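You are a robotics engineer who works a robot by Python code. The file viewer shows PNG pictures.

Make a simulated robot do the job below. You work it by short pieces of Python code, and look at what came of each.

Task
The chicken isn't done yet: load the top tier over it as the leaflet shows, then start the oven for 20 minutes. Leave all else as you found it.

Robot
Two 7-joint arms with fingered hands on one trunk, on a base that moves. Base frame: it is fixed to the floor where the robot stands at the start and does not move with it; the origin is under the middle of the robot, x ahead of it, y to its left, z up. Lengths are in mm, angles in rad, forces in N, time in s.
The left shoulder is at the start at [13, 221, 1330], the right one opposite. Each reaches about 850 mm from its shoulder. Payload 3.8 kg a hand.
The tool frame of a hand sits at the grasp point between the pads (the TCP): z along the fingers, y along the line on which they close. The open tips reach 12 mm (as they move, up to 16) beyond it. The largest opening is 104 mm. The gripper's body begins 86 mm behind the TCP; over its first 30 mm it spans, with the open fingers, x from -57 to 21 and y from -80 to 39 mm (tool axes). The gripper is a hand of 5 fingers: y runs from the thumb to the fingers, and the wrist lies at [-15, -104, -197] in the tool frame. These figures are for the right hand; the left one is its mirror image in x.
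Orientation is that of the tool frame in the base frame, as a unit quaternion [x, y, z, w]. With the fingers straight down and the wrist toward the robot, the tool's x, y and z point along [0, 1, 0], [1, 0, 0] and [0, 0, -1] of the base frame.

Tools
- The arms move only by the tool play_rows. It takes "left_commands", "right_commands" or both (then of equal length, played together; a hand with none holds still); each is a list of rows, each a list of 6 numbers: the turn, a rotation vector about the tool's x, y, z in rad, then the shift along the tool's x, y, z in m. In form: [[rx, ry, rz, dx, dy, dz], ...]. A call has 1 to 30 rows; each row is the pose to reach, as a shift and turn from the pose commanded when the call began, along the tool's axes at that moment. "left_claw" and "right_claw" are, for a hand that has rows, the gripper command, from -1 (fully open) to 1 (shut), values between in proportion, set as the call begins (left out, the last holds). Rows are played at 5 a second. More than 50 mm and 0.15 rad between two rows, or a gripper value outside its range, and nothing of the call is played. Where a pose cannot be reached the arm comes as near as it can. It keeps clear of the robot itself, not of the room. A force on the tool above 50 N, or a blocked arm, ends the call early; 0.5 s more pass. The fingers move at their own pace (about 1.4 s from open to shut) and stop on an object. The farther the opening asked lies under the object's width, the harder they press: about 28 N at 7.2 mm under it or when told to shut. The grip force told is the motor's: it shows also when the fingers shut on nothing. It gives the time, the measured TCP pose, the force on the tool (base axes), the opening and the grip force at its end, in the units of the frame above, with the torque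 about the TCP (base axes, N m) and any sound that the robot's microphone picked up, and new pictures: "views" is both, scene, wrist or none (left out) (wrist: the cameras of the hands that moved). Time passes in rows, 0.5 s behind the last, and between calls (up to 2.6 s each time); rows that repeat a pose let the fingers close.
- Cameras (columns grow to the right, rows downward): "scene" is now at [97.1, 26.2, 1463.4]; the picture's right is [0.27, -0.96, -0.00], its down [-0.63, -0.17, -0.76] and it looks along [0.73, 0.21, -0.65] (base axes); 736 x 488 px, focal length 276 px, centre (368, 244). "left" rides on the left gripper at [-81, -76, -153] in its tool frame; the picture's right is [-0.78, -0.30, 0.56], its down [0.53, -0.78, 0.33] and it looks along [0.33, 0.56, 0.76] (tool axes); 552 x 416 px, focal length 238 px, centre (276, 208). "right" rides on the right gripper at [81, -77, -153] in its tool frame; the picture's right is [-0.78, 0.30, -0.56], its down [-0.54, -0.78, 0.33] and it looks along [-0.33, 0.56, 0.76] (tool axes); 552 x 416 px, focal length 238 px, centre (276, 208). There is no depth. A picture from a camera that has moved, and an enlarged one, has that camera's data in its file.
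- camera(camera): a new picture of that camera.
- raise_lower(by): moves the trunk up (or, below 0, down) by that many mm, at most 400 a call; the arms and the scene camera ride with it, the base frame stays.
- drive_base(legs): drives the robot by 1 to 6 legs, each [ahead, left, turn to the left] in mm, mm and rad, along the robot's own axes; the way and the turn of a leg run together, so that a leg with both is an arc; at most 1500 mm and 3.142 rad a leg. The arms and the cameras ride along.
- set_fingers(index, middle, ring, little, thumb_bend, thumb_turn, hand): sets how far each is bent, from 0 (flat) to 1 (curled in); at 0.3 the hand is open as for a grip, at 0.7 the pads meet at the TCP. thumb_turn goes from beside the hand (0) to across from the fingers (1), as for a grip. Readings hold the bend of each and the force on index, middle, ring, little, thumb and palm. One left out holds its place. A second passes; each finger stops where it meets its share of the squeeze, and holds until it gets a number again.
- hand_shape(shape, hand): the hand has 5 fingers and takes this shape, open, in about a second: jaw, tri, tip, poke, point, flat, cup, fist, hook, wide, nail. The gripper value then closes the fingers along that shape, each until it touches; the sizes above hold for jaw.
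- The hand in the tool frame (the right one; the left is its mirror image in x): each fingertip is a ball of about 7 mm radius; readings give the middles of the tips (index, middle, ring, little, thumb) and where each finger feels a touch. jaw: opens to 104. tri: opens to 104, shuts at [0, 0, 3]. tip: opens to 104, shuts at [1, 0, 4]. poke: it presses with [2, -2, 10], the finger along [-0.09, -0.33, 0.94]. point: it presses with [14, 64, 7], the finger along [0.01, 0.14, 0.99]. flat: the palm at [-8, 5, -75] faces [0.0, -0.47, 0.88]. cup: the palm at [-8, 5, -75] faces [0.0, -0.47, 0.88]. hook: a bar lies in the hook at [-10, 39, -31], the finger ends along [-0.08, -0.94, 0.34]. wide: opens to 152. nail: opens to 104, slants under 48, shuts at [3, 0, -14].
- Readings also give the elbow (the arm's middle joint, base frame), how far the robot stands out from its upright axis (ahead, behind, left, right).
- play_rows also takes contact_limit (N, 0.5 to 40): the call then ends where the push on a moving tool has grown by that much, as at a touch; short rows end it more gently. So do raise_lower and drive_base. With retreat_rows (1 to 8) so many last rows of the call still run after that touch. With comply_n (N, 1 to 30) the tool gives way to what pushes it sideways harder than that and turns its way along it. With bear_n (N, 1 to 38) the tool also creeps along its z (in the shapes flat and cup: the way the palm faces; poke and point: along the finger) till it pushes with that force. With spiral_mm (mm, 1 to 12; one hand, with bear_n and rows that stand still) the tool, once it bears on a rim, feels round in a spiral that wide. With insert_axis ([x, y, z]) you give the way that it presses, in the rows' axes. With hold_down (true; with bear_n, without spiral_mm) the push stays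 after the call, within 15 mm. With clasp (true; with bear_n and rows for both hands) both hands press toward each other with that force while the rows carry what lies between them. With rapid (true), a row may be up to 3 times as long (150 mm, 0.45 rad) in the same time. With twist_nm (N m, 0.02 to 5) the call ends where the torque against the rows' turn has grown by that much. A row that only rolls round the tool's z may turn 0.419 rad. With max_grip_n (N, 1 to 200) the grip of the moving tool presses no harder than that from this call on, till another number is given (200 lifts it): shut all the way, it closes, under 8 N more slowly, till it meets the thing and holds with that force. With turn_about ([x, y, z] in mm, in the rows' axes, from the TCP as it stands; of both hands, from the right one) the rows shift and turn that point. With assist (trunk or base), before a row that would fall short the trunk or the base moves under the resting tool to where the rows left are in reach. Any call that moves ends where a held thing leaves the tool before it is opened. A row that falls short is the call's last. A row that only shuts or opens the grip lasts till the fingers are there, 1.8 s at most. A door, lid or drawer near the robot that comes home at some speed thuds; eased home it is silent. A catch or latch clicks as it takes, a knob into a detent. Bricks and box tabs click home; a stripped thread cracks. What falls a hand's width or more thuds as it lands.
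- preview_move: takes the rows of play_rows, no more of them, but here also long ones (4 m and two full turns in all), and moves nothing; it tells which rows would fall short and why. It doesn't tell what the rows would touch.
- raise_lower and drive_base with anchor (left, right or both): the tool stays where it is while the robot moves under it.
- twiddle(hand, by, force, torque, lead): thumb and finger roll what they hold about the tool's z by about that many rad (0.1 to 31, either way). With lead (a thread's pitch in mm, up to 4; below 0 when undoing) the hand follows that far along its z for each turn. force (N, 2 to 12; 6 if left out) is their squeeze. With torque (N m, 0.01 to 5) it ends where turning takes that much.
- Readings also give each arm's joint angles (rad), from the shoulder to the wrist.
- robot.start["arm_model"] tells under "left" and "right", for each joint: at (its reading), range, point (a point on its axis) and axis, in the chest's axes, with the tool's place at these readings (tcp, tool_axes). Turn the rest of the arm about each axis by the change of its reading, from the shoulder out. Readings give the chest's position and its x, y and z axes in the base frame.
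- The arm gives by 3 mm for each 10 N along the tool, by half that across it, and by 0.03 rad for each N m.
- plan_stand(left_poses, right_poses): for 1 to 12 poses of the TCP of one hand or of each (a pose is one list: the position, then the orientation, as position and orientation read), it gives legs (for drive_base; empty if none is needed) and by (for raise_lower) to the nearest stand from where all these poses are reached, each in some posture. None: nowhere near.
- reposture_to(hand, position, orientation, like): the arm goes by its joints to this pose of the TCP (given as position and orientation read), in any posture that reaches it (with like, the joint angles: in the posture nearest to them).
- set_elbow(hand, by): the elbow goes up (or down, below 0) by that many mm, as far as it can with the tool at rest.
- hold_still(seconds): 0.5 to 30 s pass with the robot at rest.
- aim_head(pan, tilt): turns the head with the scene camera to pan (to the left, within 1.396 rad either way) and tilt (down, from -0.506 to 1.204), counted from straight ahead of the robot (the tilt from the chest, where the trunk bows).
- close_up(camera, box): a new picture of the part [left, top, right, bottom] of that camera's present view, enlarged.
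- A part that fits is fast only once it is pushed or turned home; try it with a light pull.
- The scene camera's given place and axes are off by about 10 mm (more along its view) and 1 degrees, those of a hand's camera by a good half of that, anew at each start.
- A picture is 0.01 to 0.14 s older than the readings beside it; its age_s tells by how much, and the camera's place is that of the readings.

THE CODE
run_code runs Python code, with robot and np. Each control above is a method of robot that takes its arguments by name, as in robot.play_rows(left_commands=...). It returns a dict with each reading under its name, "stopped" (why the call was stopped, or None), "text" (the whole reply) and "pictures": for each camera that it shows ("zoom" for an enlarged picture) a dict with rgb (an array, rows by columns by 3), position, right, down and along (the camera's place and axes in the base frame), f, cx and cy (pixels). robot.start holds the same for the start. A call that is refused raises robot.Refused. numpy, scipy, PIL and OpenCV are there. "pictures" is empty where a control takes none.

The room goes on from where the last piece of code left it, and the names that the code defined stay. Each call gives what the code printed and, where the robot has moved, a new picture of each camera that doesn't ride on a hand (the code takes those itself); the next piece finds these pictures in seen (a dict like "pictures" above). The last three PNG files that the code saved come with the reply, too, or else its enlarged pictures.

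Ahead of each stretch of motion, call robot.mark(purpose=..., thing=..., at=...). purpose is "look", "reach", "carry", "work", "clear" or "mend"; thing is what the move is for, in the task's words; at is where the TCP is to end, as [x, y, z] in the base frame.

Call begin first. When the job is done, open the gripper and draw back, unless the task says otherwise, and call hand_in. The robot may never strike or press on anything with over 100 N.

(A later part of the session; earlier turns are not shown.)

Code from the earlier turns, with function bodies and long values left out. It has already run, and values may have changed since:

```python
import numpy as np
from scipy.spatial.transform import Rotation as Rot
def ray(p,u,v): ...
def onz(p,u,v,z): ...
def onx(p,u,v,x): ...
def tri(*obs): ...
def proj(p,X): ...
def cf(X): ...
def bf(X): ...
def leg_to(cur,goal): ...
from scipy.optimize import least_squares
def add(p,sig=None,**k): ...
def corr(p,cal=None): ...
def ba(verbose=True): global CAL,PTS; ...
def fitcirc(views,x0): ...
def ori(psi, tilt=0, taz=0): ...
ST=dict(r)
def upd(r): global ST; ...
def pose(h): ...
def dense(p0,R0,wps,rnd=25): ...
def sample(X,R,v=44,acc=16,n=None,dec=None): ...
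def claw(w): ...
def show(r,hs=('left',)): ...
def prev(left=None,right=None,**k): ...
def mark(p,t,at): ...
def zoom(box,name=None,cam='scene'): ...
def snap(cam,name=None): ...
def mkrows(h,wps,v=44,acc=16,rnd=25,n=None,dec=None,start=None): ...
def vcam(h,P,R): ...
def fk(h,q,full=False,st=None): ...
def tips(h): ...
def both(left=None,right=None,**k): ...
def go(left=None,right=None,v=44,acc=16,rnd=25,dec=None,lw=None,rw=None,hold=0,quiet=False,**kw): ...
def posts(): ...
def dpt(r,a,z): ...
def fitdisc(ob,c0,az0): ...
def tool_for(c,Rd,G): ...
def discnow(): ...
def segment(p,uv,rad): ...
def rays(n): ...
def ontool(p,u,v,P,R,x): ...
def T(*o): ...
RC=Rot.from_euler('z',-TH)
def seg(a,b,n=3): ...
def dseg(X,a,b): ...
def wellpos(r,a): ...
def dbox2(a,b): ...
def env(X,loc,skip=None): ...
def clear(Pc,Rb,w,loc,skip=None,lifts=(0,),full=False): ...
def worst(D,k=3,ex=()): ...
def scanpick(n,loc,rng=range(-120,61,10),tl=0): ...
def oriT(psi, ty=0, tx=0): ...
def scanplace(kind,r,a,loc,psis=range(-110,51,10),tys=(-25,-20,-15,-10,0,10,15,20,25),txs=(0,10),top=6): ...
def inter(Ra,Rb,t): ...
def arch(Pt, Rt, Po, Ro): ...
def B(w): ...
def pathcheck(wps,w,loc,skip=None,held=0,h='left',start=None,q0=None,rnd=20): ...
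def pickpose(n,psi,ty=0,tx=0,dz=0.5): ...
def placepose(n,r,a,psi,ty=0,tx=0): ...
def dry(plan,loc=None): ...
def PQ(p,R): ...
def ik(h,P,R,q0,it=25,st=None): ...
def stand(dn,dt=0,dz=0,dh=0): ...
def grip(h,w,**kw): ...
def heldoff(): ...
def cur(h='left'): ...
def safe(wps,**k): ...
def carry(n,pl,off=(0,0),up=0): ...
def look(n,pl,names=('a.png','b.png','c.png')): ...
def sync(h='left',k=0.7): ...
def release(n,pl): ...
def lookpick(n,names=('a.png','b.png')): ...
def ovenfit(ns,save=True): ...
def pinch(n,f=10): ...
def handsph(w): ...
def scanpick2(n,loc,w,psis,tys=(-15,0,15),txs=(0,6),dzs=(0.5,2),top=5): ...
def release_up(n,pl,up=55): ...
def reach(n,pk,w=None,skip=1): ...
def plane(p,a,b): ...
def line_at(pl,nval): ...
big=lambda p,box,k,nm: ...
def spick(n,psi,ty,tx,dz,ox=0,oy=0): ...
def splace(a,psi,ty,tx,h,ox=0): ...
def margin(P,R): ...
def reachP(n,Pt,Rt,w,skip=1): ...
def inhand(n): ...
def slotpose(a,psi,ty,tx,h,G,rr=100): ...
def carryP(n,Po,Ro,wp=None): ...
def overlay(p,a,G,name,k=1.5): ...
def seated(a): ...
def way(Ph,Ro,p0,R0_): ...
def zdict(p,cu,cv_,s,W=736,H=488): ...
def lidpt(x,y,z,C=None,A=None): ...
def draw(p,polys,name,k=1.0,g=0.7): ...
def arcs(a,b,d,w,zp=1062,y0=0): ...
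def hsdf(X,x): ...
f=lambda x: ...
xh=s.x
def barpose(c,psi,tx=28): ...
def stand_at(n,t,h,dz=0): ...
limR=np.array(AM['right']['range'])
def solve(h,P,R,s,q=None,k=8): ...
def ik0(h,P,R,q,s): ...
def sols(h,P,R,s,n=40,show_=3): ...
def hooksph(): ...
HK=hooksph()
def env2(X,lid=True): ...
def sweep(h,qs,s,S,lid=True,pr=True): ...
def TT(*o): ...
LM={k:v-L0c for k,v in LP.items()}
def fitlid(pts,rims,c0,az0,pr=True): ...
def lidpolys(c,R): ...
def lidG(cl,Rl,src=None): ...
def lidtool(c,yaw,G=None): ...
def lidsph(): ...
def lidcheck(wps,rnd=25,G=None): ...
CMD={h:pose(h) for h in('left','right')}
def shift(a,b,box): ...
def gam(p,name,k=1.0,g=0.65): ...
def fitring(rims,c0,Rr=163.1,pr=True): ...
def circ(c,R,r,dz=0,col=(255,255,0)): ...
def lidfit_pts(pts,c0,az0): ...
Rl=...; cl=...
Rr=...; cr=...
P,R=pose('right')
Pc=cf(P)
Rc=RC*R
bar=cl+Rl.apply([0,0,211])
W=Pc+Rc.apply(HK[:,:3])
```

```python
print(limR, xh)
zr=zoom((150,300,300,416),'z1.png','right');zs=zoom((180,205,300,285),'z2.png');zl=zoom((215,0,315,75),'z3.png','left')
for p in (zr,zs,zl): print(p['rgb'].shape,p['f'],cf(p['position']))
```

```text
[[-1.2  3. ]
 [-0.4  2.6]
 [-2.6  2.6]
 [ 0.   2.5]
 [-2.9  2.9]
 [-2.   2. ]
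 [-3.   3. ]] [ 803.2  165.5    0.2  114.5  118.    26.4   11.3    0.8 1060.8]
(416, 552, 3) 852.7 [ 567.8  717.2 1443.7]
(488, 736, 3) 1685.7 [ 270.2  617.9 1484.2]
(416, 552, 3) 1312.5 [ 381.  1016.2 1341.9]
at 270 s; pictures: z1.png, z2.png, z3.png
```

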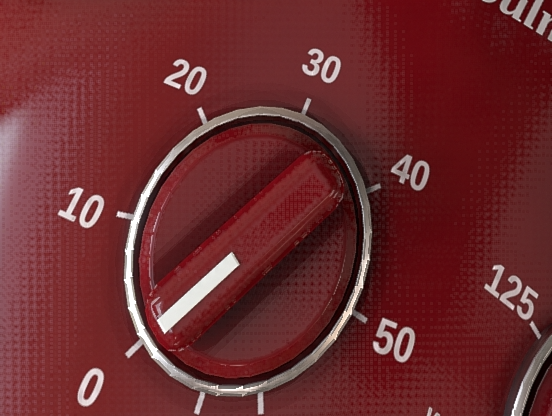

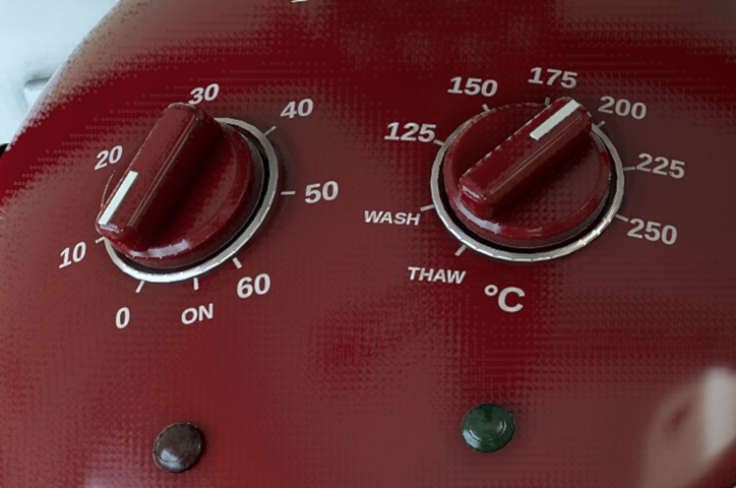

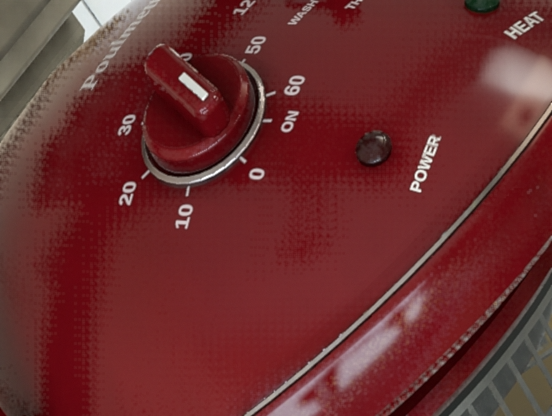

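```python
np.set_printoptions(precision=2,suppress=True)
O={'pi':[(zr,236,259),(zs,133,173),(zl,183,76)],'po':[(zr,161,326),(zs,102,222),(zl,204,96)],
'L0':[(zr,90,387),(zs,122,318),(zl,257,174)],'L10':[(zr,81,208),(zs,72,255),(zl,183,217)],'L20':[(zr,185,76),(zs,108,158),(zl,128,194)],
'L30':[(zr,321,66),(zs,204,94),(zl,127,125)],'L40':[(zr,410,173),(zs,297,109)],'L50':[(zr,394,344),(zs,321,191),(zl,256,46)],'L60':[(zs,253,286),(zl,296,86)],
't0':[(zr,126,354),(zs,138,292),(zl,246,162)],'t10':[(zr,117,214),(zs,96,241),(zl,187,195)],'t20':[(zr,201,108),(zl,141,178)],'t40':[(zr,381,186),(zs,275,128)],'t50':[(zr,366,319),(zs,294,193),(zl,244,63)],'t60':[(zr,261,414),(zs,240,267),(zl,275,94)]}
for k,o in O.items(): print(k,*T(*o))
# joint fit with a small image offset per camera
def dialfit(O,x0,pr=True):
    cams=[];[cams.append(p) for o in O.values() for p,_,_ in o if not any(p is c for c in cams)]
    def model(x):
        R=Rot.from_euler('ZYZ',x[3:6]);M={}
        for m in range(0,70,10):
            a=-np.radians(4.5*m);d=np.array([np.cos(a),np.sin(a),0])
            M['L%d'%m]=x[:3]+R.apply(x[6]*d+[0,0,x[11]]);M['t%d'%m]=x[:3]+R.apply(x[7]*d)
        M['pi']=x[:3]+R.apply([x[8],0,x[10]]);M['po']=x[:3]+R.apply([x[9],0,x[10]]);return M
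    def f(x):
        M=model(x);o=[]
        for k,l in O.items():
            for p,u,v in l:
                q=corr(p);X=bf(M[k]);i=[p is c for c in cams].index(True)
                o+=list((proj(q,X)-[u,v])*np.linalg.norm(X-q['position'])/q['f']+x[12+2*i:14+2*i])
        return np.r_[o,0.1*x[12:]]
    s=least_squares(f,np.r_[x0,np.zeros(2*len(cams))],loss='soft_l1',f_scale=0.5)
    if pr: print(s.x[:3],np.degrees(s.x[3:6]),s.x[6:],'rms',np.sqrt((s.fun**2).mean()))
    return s.x
xd=dialfit(O,[621,671,1306,np.radians(130),np.radians(35),0,30,24,3,14,18,0])
Rd=Rot.from_euler('ZYZ',xd[3:6]);print('axes',Rd.as_matrix().T);print('lid frame',Rl.inv().apply(xd[:3]-cl),(Rl.inv()*Rd).as_matrix().T)
```

```text
pi [ 610.15  675.25 1314.14] [1.0, 0.2, 1.1]
po [ 603.88  681.68 1308.67] [1.0, 0.4, 1.3]
L0 [ 602.6   683.79 1288.96] [0.9, 0.4, 1.2]
L10 [ 621.73  692.21 1293.61] [1.1, 0.4, 1.4]
L20 [ 638.07  683.97 1304.53] [1.0, 0.2, 1.2]
L30 [ 639.98  664.56 1313.78] [1.1, 0.2, 1.2]
L40 [ 625.27  647.55 1313.94] [0.2, 0.2]
L50 [ 607.09  645.89 1304.89] [1.2, 0.3, 1.3]
L60 [ 596.06  660.18 1294.14] [0.5, 0.5]
t0 [ 605.62  680.56 1291.98] [0.8, 0.4, 1.1]
t10 [ 620.65  687.34 1296.09] [1.0, 0.3, 1.2]
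t20 [ 633.8   680.79 1304.96] [1.4, 1.4]
t40 [ 623.31  651.87 1311.83] [0.0, 0.0]
t50 [ 609.62  650.57 1304.44] [1.2, 0.3, 1.4]
t60 [ 599.87  661.98 1296.29] [1.1, 0.3, 1.3]
[ 605.27  670.97 1307.66] [143.76  33.32 -21.64] [23.95 18.36  0.65  9.41 15.63 -0.3   1.33 -9.13  5.97  1.15 -2.98 16.83] rms 2.2822789885966426
axes [[-0.41  0.76 -0.51]
 [-0.8  -0.57 -0.2 ]
 [-0.44  0.32  0.84]]
lid frame [-29.84 -74.13 125.75] [[-0.57 -0.65 -0.5 ]
 [ 0.8  -0.57 -0.16]
 [-0.18 -0.5   0.85]]
at 270 s; pictures: none, as the robot has not moved
```

```python
PT={k:TT(*o) for k,o in O.items()}
def fit_from(O):
    PT={k:TT(*o) for k,o in O.items() if len(o)>1}
    ks=[k for k in PT if k[0]=='L'];A=np.array([[1,np.cos(-np.radians(4.5*int(k[1:]))),np.sin(-np.radians(4.5*int(k[1:])))] for k in ks]);Y=np.array([PT[k] for k in ks])
    c,a,b=np.linalg.lstsq(A,Y,rcond=None)[0];print('c',c,'|a|,|b|',np.linalg.norm(a),np.linalg.norm(b),'res',np.abs(A@np.array([c,a,b])-Y).max())
    a/=np.linalg.norm(a);n=np.cross(a,b);n/=np.linalg.norm(n);R=Rot.from_matrix(np.c_[a,np.cross(n,a),n]);print('n',n,'a',a)
    for k in PT: print(k,R.inv().apply(PT[k]-c),end='; ')
    return c,R
cd_,Rd=fit_from(O)
print();print('lid frame',Rl.inv().apply(cd_-cl),(Rl.inv()*Rd).as_matrix().T)
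n=Rd.apply([0,0,1]);print('axis tilt',np.degrees(np.arccos(n[2])),'az',np.degrees(np.arctan2(n[1],n[0])))
def ringp(r,z): return [cd_+Rd.apply([r*np.cos(t),r*np.sin(t),z]) for t in np.linspace(0,6.29,40)]
def boxp(z,l=15,w=4.5,ang=0): return [cd_+(Rd*Rot.from_euler('z',ang)).apply([x,y,z]) for x,y in((l,w),(-l,w),(-l,-w),(l,-w),(l,w))]
for p,nm in((zr,'z1.png'),(zs,'z2.png'),(zl,'z3.png')): draw(p,[(ringp(18,1),(0,255,0)),(ringp(15,7),(0,255,255)),(boxp(16),(255,255,0))],nm,1.5)
```

```text
c [ 615.33  668.93 1300.14] |a|,|b| 25.58666555754048 25.55084235328697 res 3.939608382506094
n [-0.4   0.34  0.85] a [-0.45  0.73 -0.51]
pi [-0.08 -1.63 16.13]; po [10.24  0.35 16.17]; L0 [22.33  2.98  0.63]; L10 [ 17.5  -17.86  -0.32]; L20 [ -1.46 -27.57  -0.41]; L30 [-21.27 -18.99   0.17]; L40 [-27.18   2.7    0.54]; L50 [-15.6   19.45  -0.37]; L60 [ 5.32 21.35 -0.25]; t0 [17.06  2.05  0.89]; t10 [ 13.16 -14.48   0.59]; t20 [ -2.09 -22.37   0.62]; t40 [-22.06   2.02   0.99]; t50 [-13.07  14.74  -0.2 ]; t60 [ 3.84 16.95  0.64]; 
lid frame [-31.06 -64.24 117.84] [[-0.53 -0.69 -0.49]
 [ 0.82 -0.56 -0.11]
 [-0.2  -0.46  0.86]]
axis tilt 31.71340190700419 az 140.2737063091243
at 270 s; pictures: z1.png, z2.png, z3.png
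```

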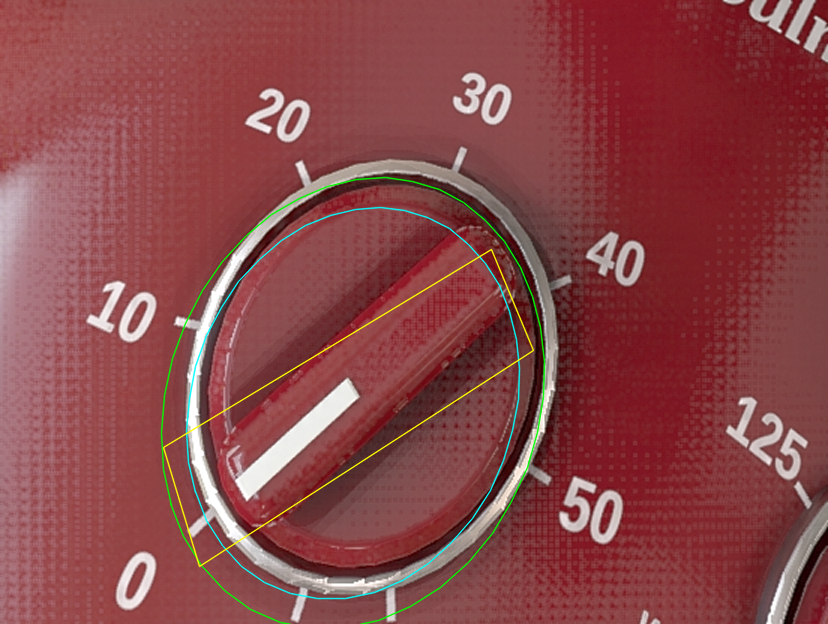

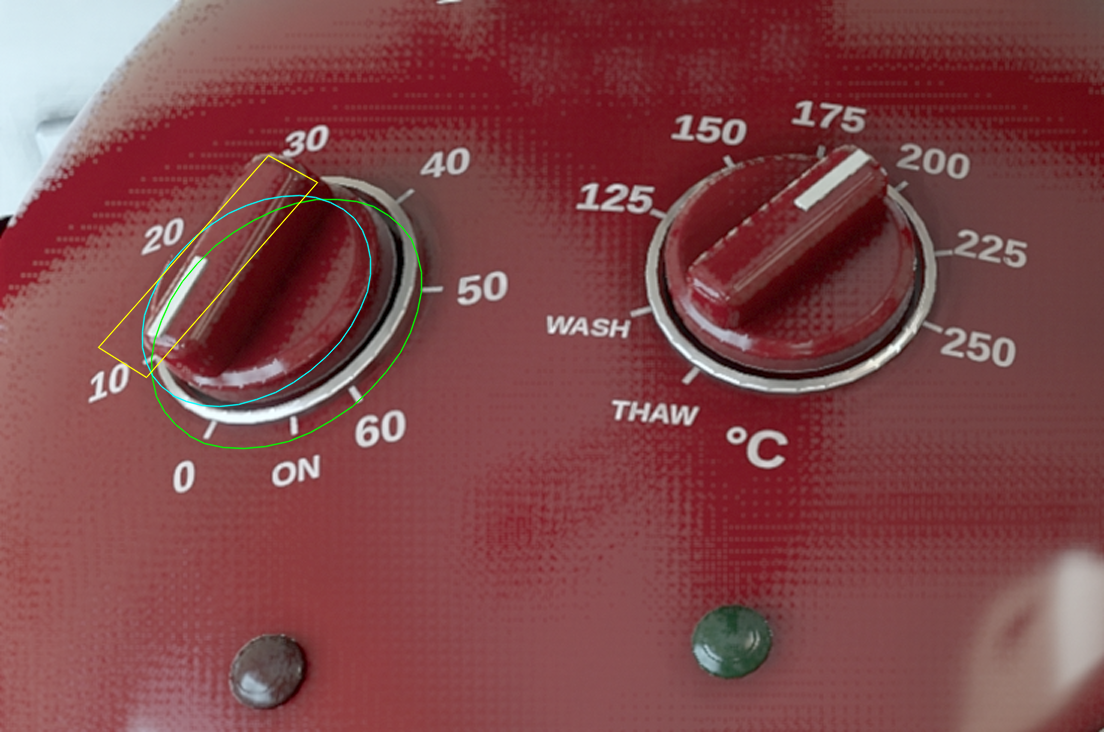

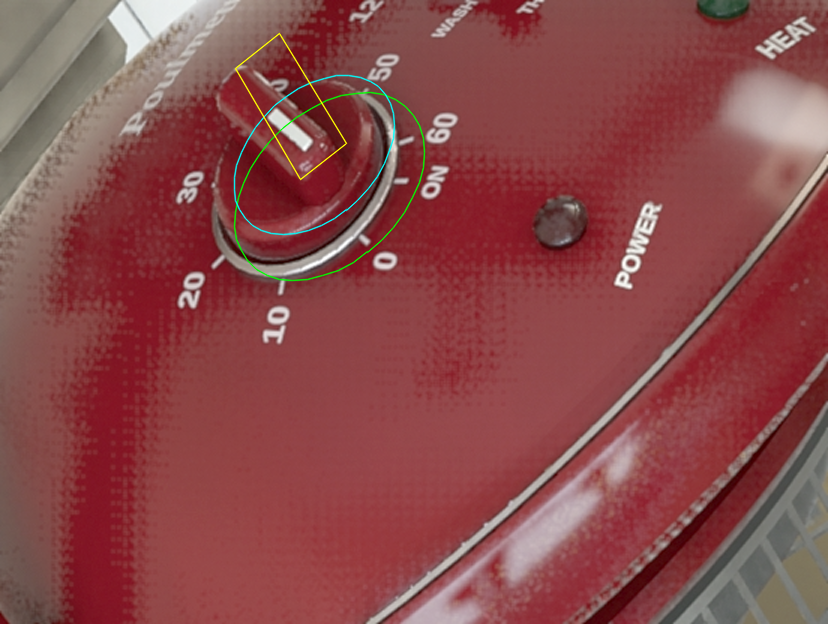

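```python
def dialfit(O,c0,R0,pr=True):
    cams=[];[cams.append(p) for o in O.values() for p,_,_ in o if not any(p is c for c in cams)]
    def model(x):
        R=R0*Rot.from_rotvec(x[3:6]);M={}
        for m in range(0,70,10):
            a=-np.radians(x[11]*m);d=np.array([np.cos(a),np.sin(a),0])
            M['L%d'%m]=x[:3]+R.apply(x[6]*d+[0,0,-0.5]);M['t%d'%m]=x[:3]+R.apply(x[7]*d)
        Rk=R*Rot.from_euler('z',-x[12],degrees=True)
        M['pi']=x[:3]+Rk.apply([x[8],0,x[10]]);M['po']=x[:3]+Rk.apply([x[9],0,x[10]]);return M
    def f(x):
        M=model(x);o=[]
        for k,l in O.items():
            for p,u,v in l:
                q=corr(p);X=bf(M[k]);i=[p is c for c in cams].index(True)
                o+=list((proj(q,X)-[u,v])*np.linalg.norm(X-q['position'])/q['f']+x[13+2*i:15+2*i])
        return np.r_[o,0.1*x[13:]]
    s=least_squares(f,np.r_[c0,0,0,0,25,20,2,13,16,5,0,np.zeros(2*len(cams))],loss='soft_l1',f_scale=0.5)
    if pr: print('c',s.x[:3],'rL,rt,pi,po,h,deg/min,knob',s.x[6:13],'offs',s.x[13:],'rms',np.sqrt((s.fun**2).mean()))
    return s.x[:3],R0*Rot.from_rotvec(s.x[3:6]),s.x
cd_,Rd,xd=dialfit(O,cd_,Rd)
n=Rd.apply([0,0,1]);print('axis tilt',np.degrees(np.arccos(n[2])),'az',np.degrees(np.arctan2(n[1],n[0])),Rd.as_matrix().T)
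DL=(Rl.inv().apply(cd_-cl),Rl.inv()*Rd);print(DL[0])
for p,nm in((zr,'z1.png'),(zs,'z2.png'),(zl,'z3.png')): draw(p,[(ringp(17,1),(0,255,0)),(ringp(14.5,5.5),(0,255,255)),(boxp(15,14,4),(255,255,0))],nm,1.5)
```

```text
c [ 617.75  668.64 1301.52] rL,rt,pi,po,h,deg/min,knob [25.38 20.03  2.61 13.2  15.58  5.01  0.94] offs [ 0.77  0.89  0.21 -0.45 -2.07  0.07] rms 0.26584022145537156
axis tilt 30.932316545630982 az 140.7119270678533 [[-0.61  0.6  -0.51]
 [-0.68 -0.73 -0.04]
 [-0.4   0.33  0.86]]
[-31.61 -61.82 119.12]
at 270 s; pictures: z1.png, z2.png, z3.png
```

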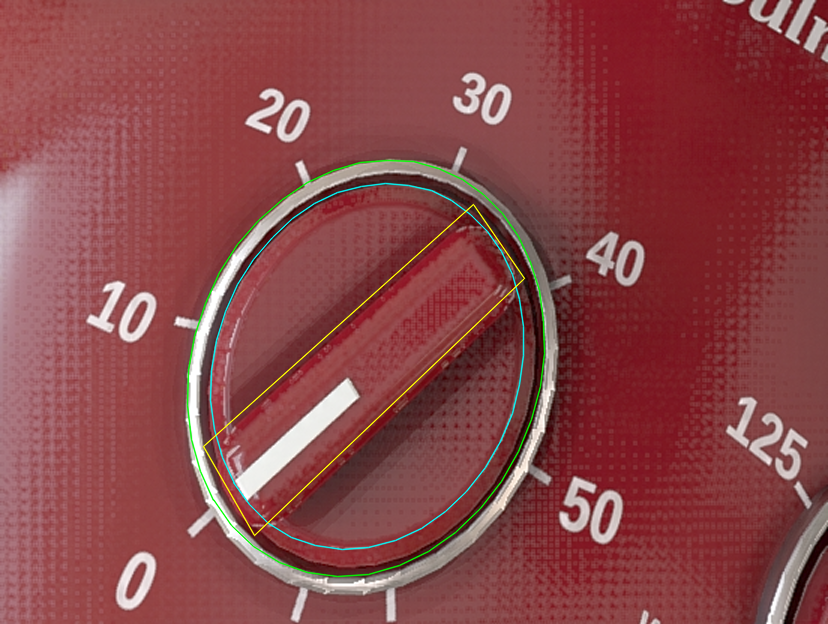

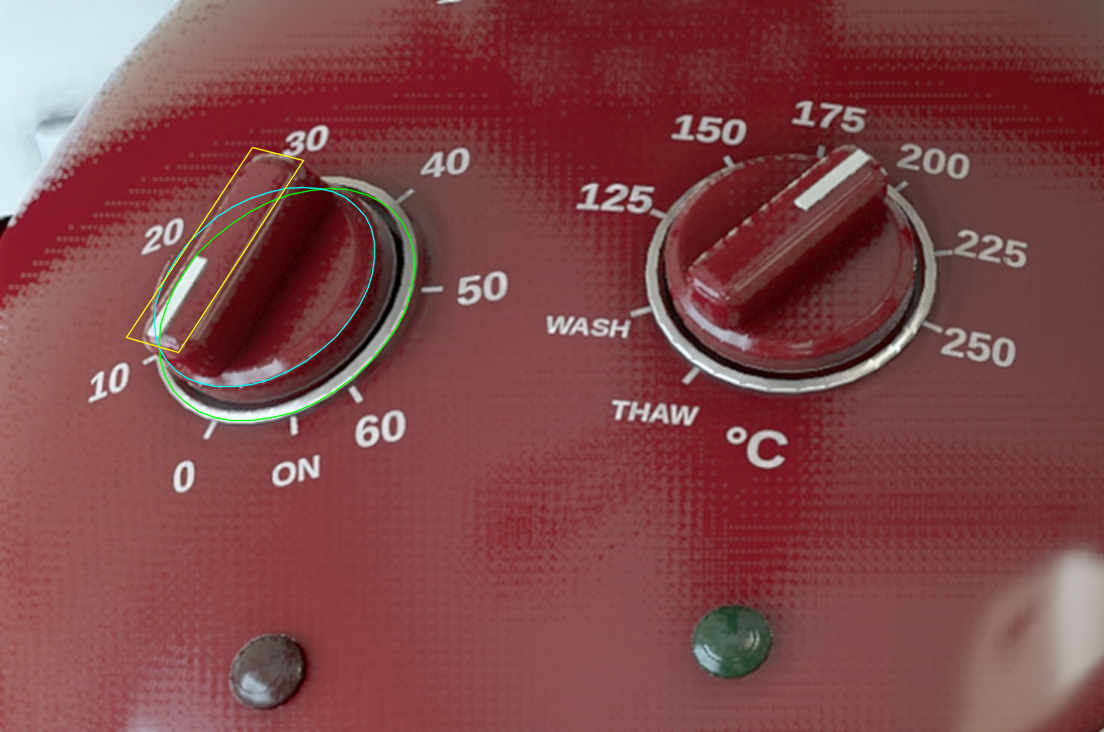

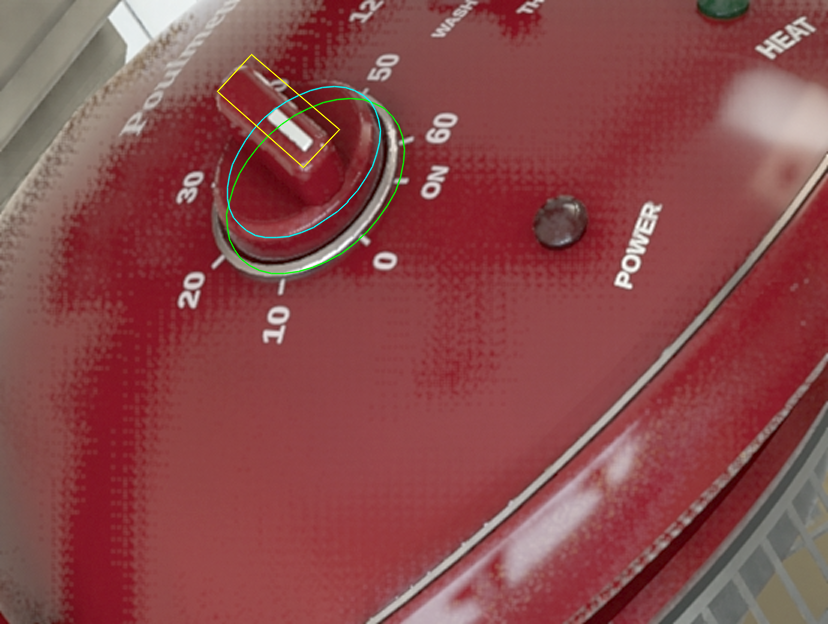

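```python
np.set_printoptions(precision=1,suppress=True)
def pointsph():
    S=seg([10,28,-78,11],[13,55,-50,9.5],3)+seg([13,57,-38,9],[14,63,0,7],4)
    for x in(-10,-27,-44): S+=[np.array(s,float) for s in([x,29,-72,11],[x,31,-48,10],[x,29,-23,11],[x,8,-24,11],[x,-5,-45,9])]
    S+=[np.array([x,y,z,17.]) for x in(6,-17,-41) for y,z in((22,-86),(-5,-98),(-35,-108))]
    S+=seg([14,-34,-90,17],[10,-20,-35,12],4)
    S+=[np.array(s,float) for s in([-15,-50,-130,40],[-15,-80,-165,44],[-15,-104,-197,58],[86,-82,-162,32],[50,-90,-175,20])]
    return np.array(S)
PS=pointsph();PTIP=np.array([14,63,0.])
def lidyaw(): v=Rl.apply([1,0,0]);return np.degrees(np.arctan2(v[1],v[0]))
def env3(X,phi=0):
    D={'cup':env(X,{})['cup'],'ck':env(X,{})['ck']}
    A=lidyaw();Rz=Rot.from_euler('z',A,degrees=True);L=Rz.inv().apply(X-cl)
    D['handle']=hsdf(X,[cl[0],cl[1],A,114.5,118,26.4,11.3,phi,cl[2]+93])
    ry=np.where(L[:,1]>0,110,140);D['dome']=(np.sqrt((L[:,0]/110)**2+(L[:,1]/ry)**2+((L[:,2]-77)/70)**2)-1)*80
    D['glass']=dbox2(np.hypot(L[:,0],L[:,1])-166,L[:,2]-20)
    D['cap']=np.hypot(np.hypot(L[:,1],L[:,2]-93),np.maximum(np.abs(np.abs(L[:,0])-110)-4,0))-15
    D['knob']=np.linalg.norm(np.c_[np.abs(L[:,0]),L[:,1:]]-[34,-64,124],axis=1)-17
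    return D
def tipat(phi,th=45,gap=0):
    x=109*np.sin(np.radians(th));r=112.4*np.cos(np.radians(th));f=np.radians(phi);o=20.2+gap
    return cl+Rot.from_euler('z',lidyaw(),degrees=True).apply([x,r*np.sin(f)-o*np.cos(f),93+r*np.cos(f)+o*np.sin(f)])
q0=np.array(ST['right_joint angles'])
for psi in(-15,0,15,30):
  for tl in(20,30,40,50):
    R=oriT(psi,0,tl);q=q0.copy();mg=9;DD={};qs=[]
    for phi,gap in((0,30),(0,0),(30,0),(60,0),(90,0)):
        P=tipat(phi,45,gap)-(RC*R).apply(PTIP);q,e=ik0('right',bf(P),R,q,ST);mg=min(mg,np.minimum(q-limR[:,0],limR[:,1]-q).min()-e);qs.append(q.round(2).tolist())
        S=np.delete(PS,6,0);D=env3(P+(RC*R).apply(S[:,:3]),phi)
        for k,v in D.items(): DD[k]=min(DD.get(k,999),float((v-S[:,3]).min()))
    print(psi,tl,'mg %.2f'%mg,worst(DD,4),qs[0],qs[-1])
print((RC*oriT(-7.7,0,28)).as_matrix().T)
```

```text
-15 20 mg -0.46 dome -12.8 handle 0.8 cap 5.3 knob 34.5 [1.95, 0.7, -1.31, 2.39, 1.14, -2.01, 1.72] [1.79, 0.84, -1.5, 2.18, 0.82, -1.67, 1.5]
-15 30 mg -0.60 dome -21.9 handle -8.0 cap -4.6 knob 23.9 [2.0, 0.7, -1.46, 2.49, 0.97, -2.01, 1.81] [1.86, 0.85, -1.68, 2.26, 0.61, -1.64, 1.64]
-15 40 mg -18.76 dome -27.3 cap -13.0 handle -10.0 knob 20.4 [2.1, 0.66, -1.67, 2.51, 0.78, -2.01, 1.93] [1.97, 0.81, -1.93, 2.31, 0.4, -1.64, 1.82]
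-15 50 mg -48.41 dome -29.5 cap -19.6 handle -13.8 knob 20.4 [1.85, 0.64, -1.67, 2.51, 0.34, -2.01, 1.8] [1.89, 0.78, -2.01, 2.31, 0.12, -1.71, 1.89]
0 20 mg 0.01 cap -2.0 handle -0.3 dome 0.9 knob 50.8 [1.48, 0.8, -0.85, 2.49, 0.98, -1.96, 1.29] [1.28, 0.95, -0.95, 2.23, 0.74, -1.54, 1.07]
0 30 mg -44.63 cap -17.3 handle -13.5 dome -6.8 knob 50.0 [1.45, 0.88, -0.95, 2.51, 0.75, -1.88, 1.34] [1.25, 1.03, -1.06, 2.33, 0.51, -1.41, 1.19]
0 40 mg -100.74 cap -20.6 handle -12.4 dome -11.8 knob 48.5 [1.41, 0.98, -1.09, 2.51, 0.46, -1.8, 1.39] [1.24, 1.09, -1.21, 2.39, 0.22, -1.31, 1.35]
0 50 mg -140.92 handle -13.9 dome -13.6 cap -11.6 glass 40.1 [1.37, 1.06, -1.29, 2.51, 0.09, -1.74, 1.45] [1.25, 1.11, -1.38, 2.39, -0.11, -1.26, 1.52]
15 20 mg -0.24 cap 3.9 handle 4.7 dome 8.9 knob 51.7 [1.39, 1.07, -0.74, 2.5, 1.16, -1.57, 1.02] [1.2, 1.1, -0.86, 2.19, 0.96, -1.23, 0.77]
15 30 mg -62.43 cap -6.4 handle -1.2 dome 7.5 knob 51.3 [1.32, 1.24, -0.79, 2.51, 0.95, -1.36, 1.11] [1.14, 1.21, -0.93, 2.29, 0.74, -1.01, 0.92]
15 40 mg -141.98 cap -7.7 handle -2.9 dome 2.7 knob 50.5 [1.25, 1.44, -0.9, 2.51, 0.64, -1.14, 1.28] [1.09, 1.29, -1.05, 2.35, 0.38, -0.83, 1.17]
15 50 mg -211.18 cap -6.5 handle -3.8 dome 0.2 glass 40.1 [1.19, 1.61, -1.07, 2.51, 0.19, -1.01, 1.52] [1.05, 1.31, -1.17, 2.35, -0.07, -0.75, 1.49]
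30 20 mg 0.05 handle 3.8 dome 9.9 cap 21.2 ck 45.3 [1.31, 1.27, -0.7, 2.42, 1.4, -1.22, 0.66] [1.16, 1.17, -0.82, 2.07, 1.29, -1.01, 0.35]
30 30 mg -15.96 handle 5.0 dome 9.3 cap 15.3 knob 52.4 [1.22, 1.47, -0.74, 2.51, 1.24, -0.9, 0.75] [1.08, 1.29, -0.88, 2.15, 1.16, -0.71, 0.44]
30 40 mg -73.28 handle 6.0 dome 8.5 cap 14.1 knob 51.9 [1.15, 1.64, -0.85, 2.51, 0.88, -0.61, 0.99] [1.02, 1.37, -0.96, 2.2, 0.85, -0.43, 0.69]
30 50 mg -107.78 cap 5.4 handle 6.1 dome 7.5 glass 40.1 [1.1, 1.71, -1.0, 2.51, 0.19, -0.47, 1.51] [0.91, 1.38, -1.0, 2.2, 0.07, -0.26, 1.37]
[[ 0.1  1.   0. ]
 [ 0.9 -0.1  0.5]
 [ 0.5 -0.1 -0.9]]
at 270 s; pictures: none, as the robot has not moved
```

```python
def pokesph():
    S=seg([10,28,-78,11],[2.6,0.3,3.4,7],7)
    for x in(-10,-27,-44): S+=[np.array(s,float) for s in([x,29,-72,11],[x,31,-48,10],[x,29,-23,11],[x,8,-24,11],[x,-5,-45,9])]
    S+=[np.array([x,y,z,17.]) for x in(6,-17,-41) for y,z in((22,-86),(-5,-98),(-35,-108))]
    S+=seg([10,-38,-90,17],[8,-25,-35,13],4)
    S+=[np.array(s,float) for s in([-15,-50,-130,40],[-15,-80,-165,44],[-15,-104,-197,58],[86,-82,-162,32],[50,-90,-175,20])]
    return np.array(S)
KS=pokesph();KTIP=KS[6,:3]
for psi in(-8,5,15,30):
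  for tl in(25,35,45):
    R=oriT(psi,0,tl);q=q0.copy();mg=9;DD={};qs=[]
    for phi,gap in((0,25),(0,0),(30,0),(60,0),(90,0)):
        P=tipat(phi,45,gap)-(RC*R).apply(KTIP);q,e=ik0('right',bf(P),R,q,ST);mg=min(mg,np.minimum(q-limR[:,0],limR[:,1]-q).min()-e);qs.append(q.round(2).tolist())
        S=np.delete(KS,6,0);D=env3(P+(RC*R).apply(S[:,:3]),phi)
        for k,v in D.items(): DD[k]=min(DD.get(k,999),float((v-S[:,3]).min()))
    print(psi,tl,'mg %.2f'%mg,worst(DD,4),qs[0],qs[-1])
```

```text
-8 25 mg 0.02 handle 1.4 dome 1.5 ck 28.4 cap 37.3 [1.56, 0.67, -0.99, 2.28, 0.76, -1.98, 1.28] [1.41, 0.78, -1.09, 2.03, 0.58, -1.58, 1.14]
-8 35 mg 0.06 dome -4.7 handle 3.8 cap 30.1 ck 34.2 [1.55, 0.72, -1.07, 2.4, 0.57, -1.95, 1.33] [1.4, 0.84, -1.18, 2.14, 0.38, -1.52, 1.25]
-8 45 mg 0.02 dome -10.8 handle 6.0 knob 16.7 cap 19.8 [1.55, 0.75, -1.19, 2.48, 0.34, -1.92, 1.37] [1.4, 0.88, -1.29, 2.21, 0.15, -1.47, 1.37]
5 25 mg 0.16 handle 1.7 dome 5.9 ck 19.3 cap 35.3 [1.5, 0.82, -0.91, 2.33, 0.87, -1.72, 1.13] [1.34, 0.88, -1.0, 2.05, 0.71, -1.35, 0.95]
5 35 mg 0.04 dome 0.4 handle 3.9 ck 26.7 cap 27.5 [1.47, 0.9, -0.97, 2.45, 0.68, -1.64, 1.2] [1.3, 0.97, -1.06, 2.16, 0.5, -1.23, 1.09]
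5 45 mg -21.17 dome -5.0 handle 6.0 cap 16.4 knob 30.9 [1.44, 0.97, -1.06, 2.51, 0.44, -1.56, 1.28] [1.27, 1.03, -1.15, 2.24, 0.24, -1.13, 1.26]
15 25 mg 0.10 handle 1.8 dome 9.6 ck 13.8 cup 33.9 [1.46, 0.93, -0.86, 2.33, 0.99, -1.51, 0.98] [1.3, 0.94, -0.95, 2.03, 0.86, -1.18, 0.76]
15 35 mg -0.07 handle 3.9 dome 4.6 ck 21.2 cap 28.2 [1.41, 1.04, -0.9, 2.46, 0.81, -1.37, 1.08] [1.24, 1.04, -0.99, 2.14, 0.66, -1.0, 0.92]
15 45 mg -27.27 dome -0.3 handle 4.8 cap 17.6 ck 25.6 [1.35, 1.13, -0.96, 2.51, 0.55, -1.25, 1.2] [1.19, 1.12, -1.06, 2.21, 0.36, -0.86, 1.14]
30 25 mg 0.22 handle 1.8 ck 9.6 dome 10.7 cup 24.0 [1.4, 1.06, -0.82, 2.28, 1.22, -1.23, 0.69] [1.27, 1.0, -0.91, 1.94, 1.17, -0.98, 0.39]
30 35 mg 0.09 handle 3.6 dome 10.5 ck 12.9 cup 29.6 [1.32, 1.2, -0.83, 2.4, 1.06, -1.0, 0.8] [1.2, 1.11, -0.94, 2.04, 1.04, -0.73, 0.5]
30 45 mg -0.03 handle 3.3 dome 6.8 ck 18.7 cap 23.6 [1.25, 1.32, -0.87, 2.5, 0.79, -0.78, 0.99] [1.14, 1.2, -1.0, 2.1, 0.76, -0.49, 0.75]
at 270 s; pictures: none, as the robot has not moved
```

```python
def chk(h,wps,S,start=None,phi=0,rnd=20,q=None,N=40):
    p0,R0=start or pose(h);X,R=dense(p0,R0,B(wps),rnd);q=np.array(ST[h+'_joint angles']) if q is None else q;mg=9;DD={};em=0
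    for i in np.linspace(0,len(X)-1,N).astype(int):
        Rc=RC*R[i];D=env3(cf(X[i])+Rc.apply(S[:,:3]),phi)
        for k,v in D.items(): DD[k]=min(DD.get(k,999),float((v-S[:,3]).min()))
        q,e=ik0(h,X[i],R[i],q,ST);mg=min(mg,np.minimum(q-limR[:,0],limR[:,1]-q).min());em=max(em,e)
    print(worst(DD,5),'mg %.2f'%mg,'e %.1f'%em,q.round(2).tolist());return q
HF=HK[:20]
Rp=oriT(12,0,26)
w1=[([696,638,1375],oriT(-5,0,29)),([680,625,1400],oriT(2,0,29)),([640,585,1400],oriT(10,0,28))]
q1=chk('right',w1,HF);chk('right',w1,HK[20:])
Ppre=tipat(0,43,10)-(RC*Rp).apply(KTIP);print(Ppre)
w2=[([615,566,1392],Rp),(Ppre,Rp)]
q2=chk('right',w2,KS,start=B(w1)[-1],q=q1)
print(robot.preview_move(**both(right=B(w1+w2)))['text'])
```

```text
handle 5.6 dome 31.7 cup 33.4 cap 96.4 knob 103.4 mg 0.28 e 0.1 [1.56, 0.72, -0.91, 2.15, 0.85, -1.62, 1.0]
handle -0.4 knob 59.4 dome 71.2 cup 87.6 cap 105.6 mg 0.28 e 0.1 [1.56, 0.72, -0.91, 2.15, 0.85, -1.62, 1.0]
[ 616.3  556.6 1362. ]
handle -0.1 dome 38.8 knob 49.4 cap 71.1 cup 116.3 mg 0.21 e 0.1 [1.44, 0.89, -0.86, 2.3, 0.92, -1.55, 0.99]
every row is in reach
right fingertips at the last pose, as now bent (base frame): [[404.0, 700.0, 1408.0], [410.0, 684.0, 1413.0], [412.0, 665.0, 1415.0], [421.0, 652.0, 1415.0], [431.0, 765.0, 1418.0]]
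at 270 s; pictures: scene
```

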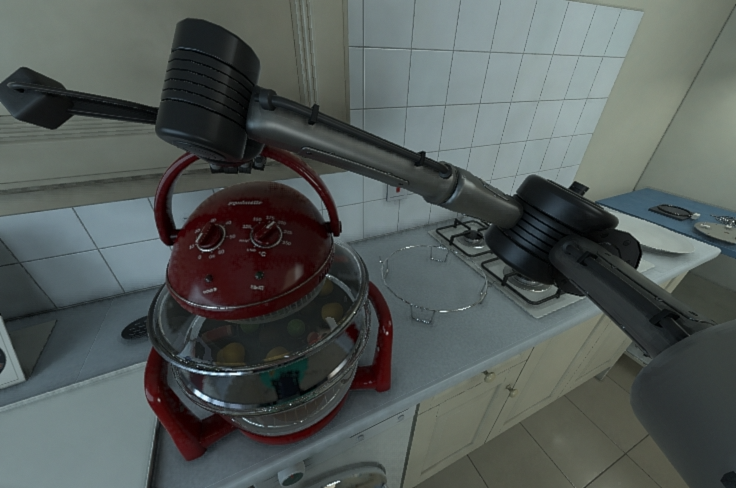

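```python
mark('clear','oven lid',pose('right')[0])
r=upd(robot.play_rows(right_commands=[[0]*6],right_claw=-1))
show(r,['right']);print(r['right_bend'],r['right_fingertips'])
CMD['right']=pose('right')
pr=snap('right','r.png');z3=zoom((210,10,400,170),'z3.png','left')
```

```text
t 272.6 stopped: None
right cf [ 698.1  640.6 1335.8] psi -7.6 tilt 27.6 F [0.0, 0.8, 2.7] T [0.01, 0.02, 0.0] w 40.1 ff [0.0, 0.1, 0.0, 0.0, 2.6, 0.0] elb [ 457.5  323.7 1330.1] q [1.504, 0.48, -1.119, 1.946, 0.553, -1.67, 1.302]
  > left_mean force: [0.16, -0.1, -0.02]
  > right_mean force: [-0.22, 0.17, -3.39]
  > right_touch: [-, -, -, -, [25.2, 2.2, -63.2]]
[0.6, 0.53, 0.58, 0.67, 0.76, 0.13] [[7.8, 33.5, -15.9], [-10.8, 36.9, -9.4], [-27.9, 30.9, -16.2], [-46.7, 21.9, -29.7], [49.3, 47.6, -42.5]]
at 273 s; pictures: scene, r.png, z3.png
```

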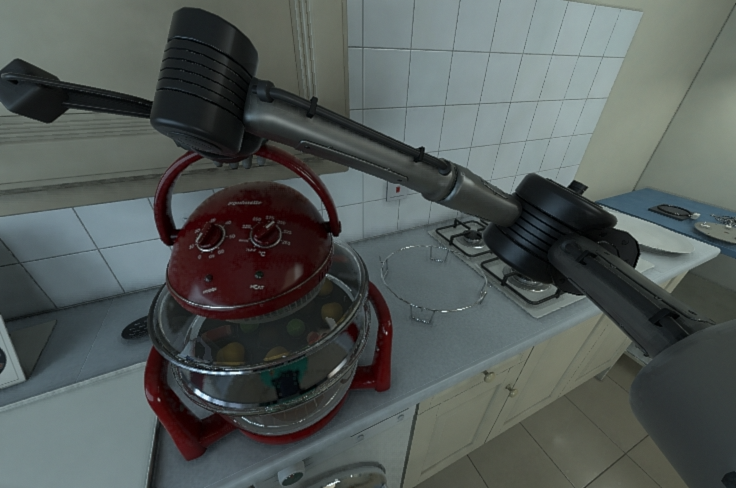

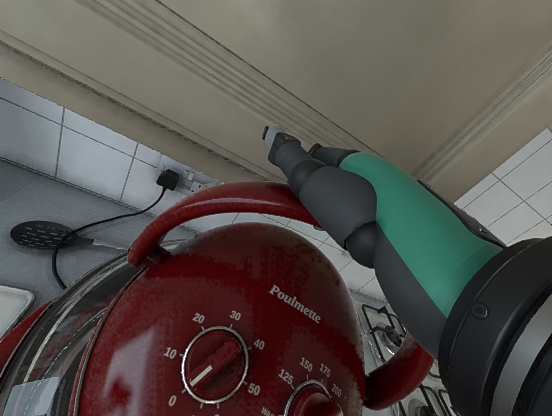

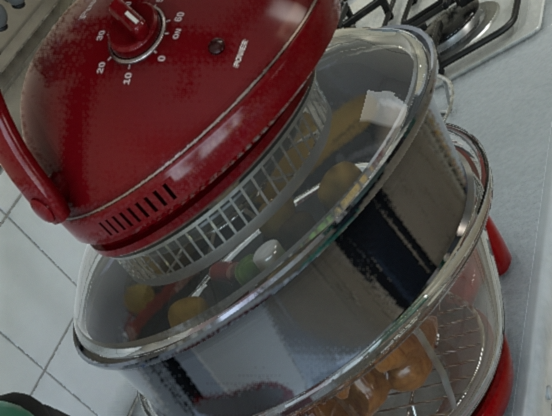

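```python
w1=[([697,639,1378],oriT(-5,0,28)),([680,625,1402],oriT(2,0,29)),([626,573,1402],oriT(10,0,27))]
ft=np.array(ST['right_fingertips']);chk('right',w1,np.r_[HF,np.c_[ft,[8]*5]])
mark('reach','oven lid handle',bf(w1[-1][0]))
r=go(right=B(w1),v=30,acc=12,rnd=15)
r=upd(robot.hand_shape(shape='poke',hand='right'));show(r,['right']);print(r['right_bend'],r['right_fingertips'])
pr=snap('right','r.png');pl=snap('left')
```

```text
handle 6.2 dome 30.7 cup 35.2 knob 93.8 cap 95.5 mg 0.28 e 0.1 [1.55, 0.75, -0.88, 2.18, 0.9, -1.64, 0.99]
right err [ 5.4 -2.9 -9.3] ang 0.025
t 275.4 stopped: None
right cf [ 631.4  570.1 1392.7] psi 10.0 tilt 28.4 F [-0.4, -0.1, -0.3] T [-0.01, 0.01, -0.01] w 40.1 ff [0.1, 0.0, 0.0, 0.0, 0.0, 0.0] elb [ 405.1  243.  1341.9] q [1.532, 0.789, -0.892, 2.208, 0.874, -1.599, 1.002]
t 277.0 stopped: None
right cf [ 630.2  567.6 1396.7] psi 9.7 tilt 29.0 F [0.9, -1.8, 6.0] T [0.06, -0.07, -0.02] w 0.0 ff [6.2, 0.1, 0.0, 0.1, 0.0, 0.0] elb [ 409.1  246.9 1341.6] q [1.536, 0.789, -0.888, 2.208, 0.873, -1.599, 1.004]
  > right_touch: [[4.9, 14.4, 12.6], -, -, -, -]
[0.64, 0.9, 0.93, 0.93, 1.0, 0.95] [[1.7, 10.0, 5.7], [-8.5, -2.7, -41.6], [-24.9, -7.1, -52.8], [-39.3, -7.3, -57.1], [11.3, 2.2, -39.4]]
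at 277 s; pictures: scene, r.png
```

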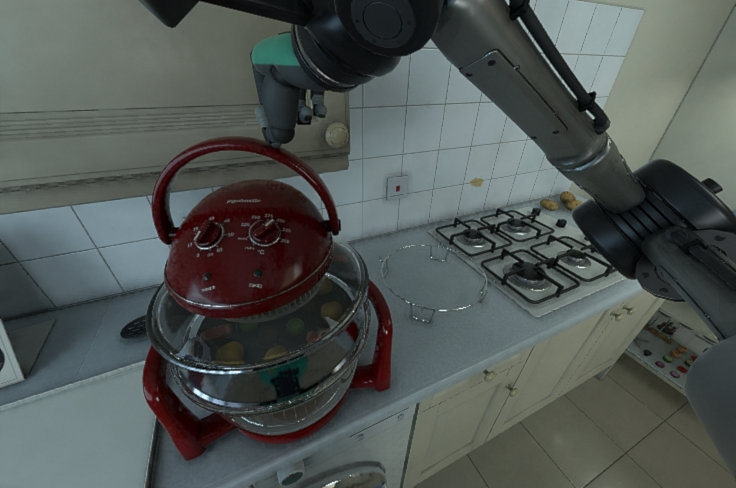

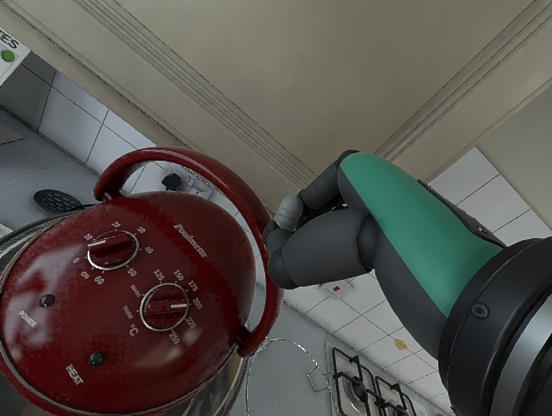

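```python
CMD['right']=(bf([631.4,570.1,1392.7]),oriT(10,0,28.4))
def handpolys(phi=0):
    Rz=Rot.from_euler('z',lidyaw(),degrees=True);f=np.radians(phi);o=[]
    for s in(-13.2,13.2):
        for e,col in((0,(0,255,255)),(11.3,(255,255,0))):
            o.append(([cl+Rz.apply([(114.5-e)*np.cos(t),(118-e)*np.sin(t)*np.sin(f)+s*np.cos(f),93+(118-e)*np.sin(t)*np.cos(f)-s*np.sin(f)]) for t in np.linspace(0,np.pi,40)],col))
    return o
zs=zoom((130,110,370,270));zr=zoom((40,120,340,400),None,'right');zl=zoom((130,0,400,200),None,'left')
for p,nm in((zs,'z1.png'),(zr,'z2.png'),(zl,'z3.png')): draw(p,handpolys()+[(ringp(17,1),(0,255,0)),circ(cl,Rl,157)],nm,1.3)
```

```text
at 277 s; pictures: z1.png, z2.png, z3.png
```

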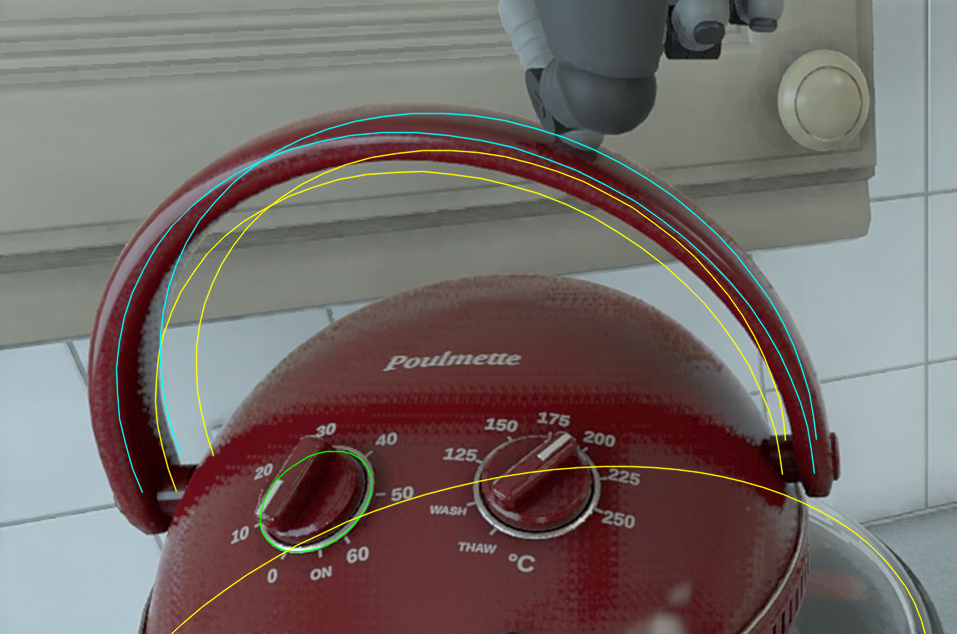

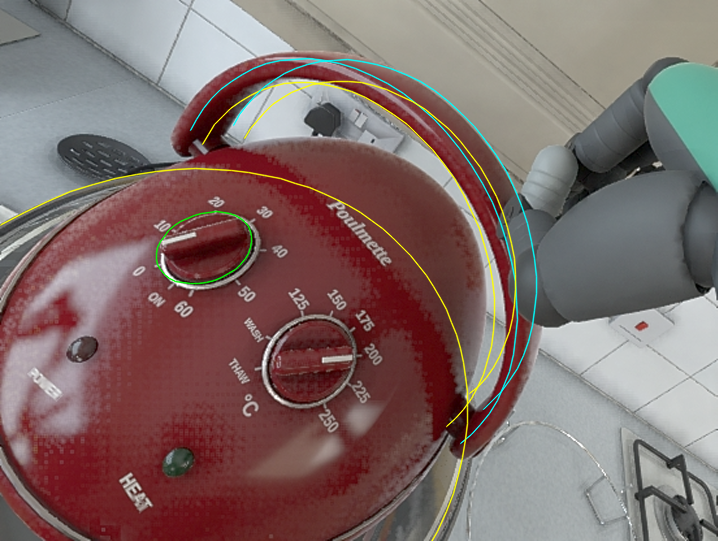

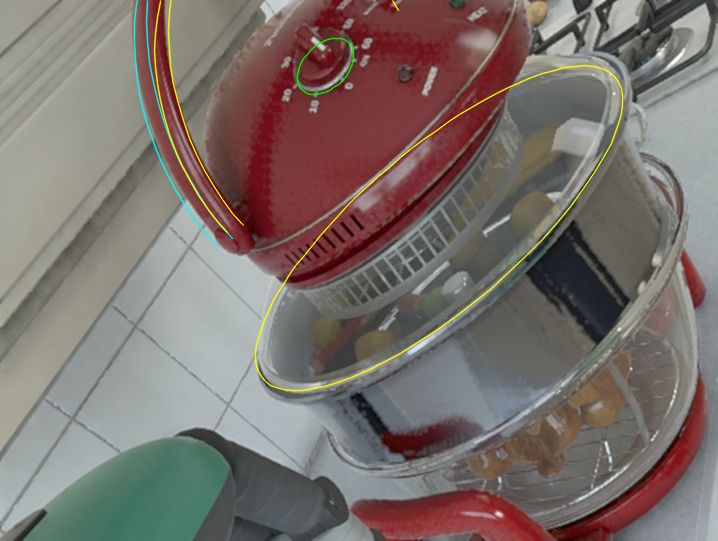

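```python
E=[(zs,[(90,390),(95,330),(120,265),(160,205),(230,150),(300,120),(390,104),(470,108),(720,222),(780,290),(820,370),(145,420),(140,350),(160,280),(200,225),(270,185),(350,164),(430,160),(520,175),(600,207),(680,265),(750,340),(785,410)]),
(zr,[(190,95),(230,65),(290,52),(350,54),(410,80),(470,130),(540,340),(525,390),(240,95),(290,80),(350,88),(410,118),(460,170),(495,235),(507,300),(500,370)]),
(zl,[(138,0),(140,60),(155,130),(190,200),(167,0),(172,60),(195,130),(235,195)])]
def fithandle(E,x0,k=1.3):
    RS=[]
    for p,l in E:
        for u,v in l:
            a,b=ray(corr(p),u/k,v/k);a=RC.apply(a);b=RC.apply(b);b/=np.linalg.norm(b);s0=(cl+[0,0,140]-a)@b
            RS.append(a+b*np.linspace(s0-150,s0+150,400)[:,None])
    RS=np.array(RS)
    F=lambda x:np.r_[hsdf(RS,[x[0],x[1],x[2],x[5],x[6],26.4,11.3,x[3],x[4]]).min(1),0.3*(x[5]-114.5),0.3*(x[6]-118)]
    s=least_squares(F,x0,loss='soft_l1',f_scale=1,diff_step=1e-4,x_scale=1);print(s.x,'res',s.fun);return s.x
xf=fithandle(E,[662,622,-109,-1,1277,114.5,118])
print(T((zs,139/1.3,510/1.3),(zl,226/1.3,240/1.3)) )
print('lid cap pred',cl+Rl.apply(LM['cap']),cl+Rl.apply(LM['cap']*[-1,1,1]))
```

```text
[ 661.5  620.7 -104.7   -1.5 1277.   113.6  118. ] res [-2.  -1.4 -1.   0.4  0.9  0.4 -0.  -0.5 -0.1  0.5  1.  -2.7 -3.3 -3.1 -2.5 -0.8 -0.   0.3  0.7  1.4  3.1  2.5  2.2 -2.6 -1.6 -0.8 -0.3 -1.3 -1.8  1.1  2.9
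 -1.   1.8 -0.7 -2.9 -2.8 -2.2 -0.3  0.2 -1.5 -0.8  1.1  1.2 -0.8 -0.8  0.4  2.8 -0.3  0. ]
(array([ 694.9,  735.1, 1275.4]), [4.2, 4.2])
lid cap pred [ 701.1  733.9 1281.3] [ 621.6  507.  1275.4]
at 277 s; pictures: none, as the robot has not moved
```

```python
a=zoom((215,85,295,175),None,'left');gam(a,'z1.png',1.6)
b=zoom((320,230,390,320));gam(b,'z2.png',1.4)
c=zoom((135,265,215,375));gam(c,'z3.png',1.4)
```

```text
at 277 s; pictures: z1.png, z2.png, z3.png
```

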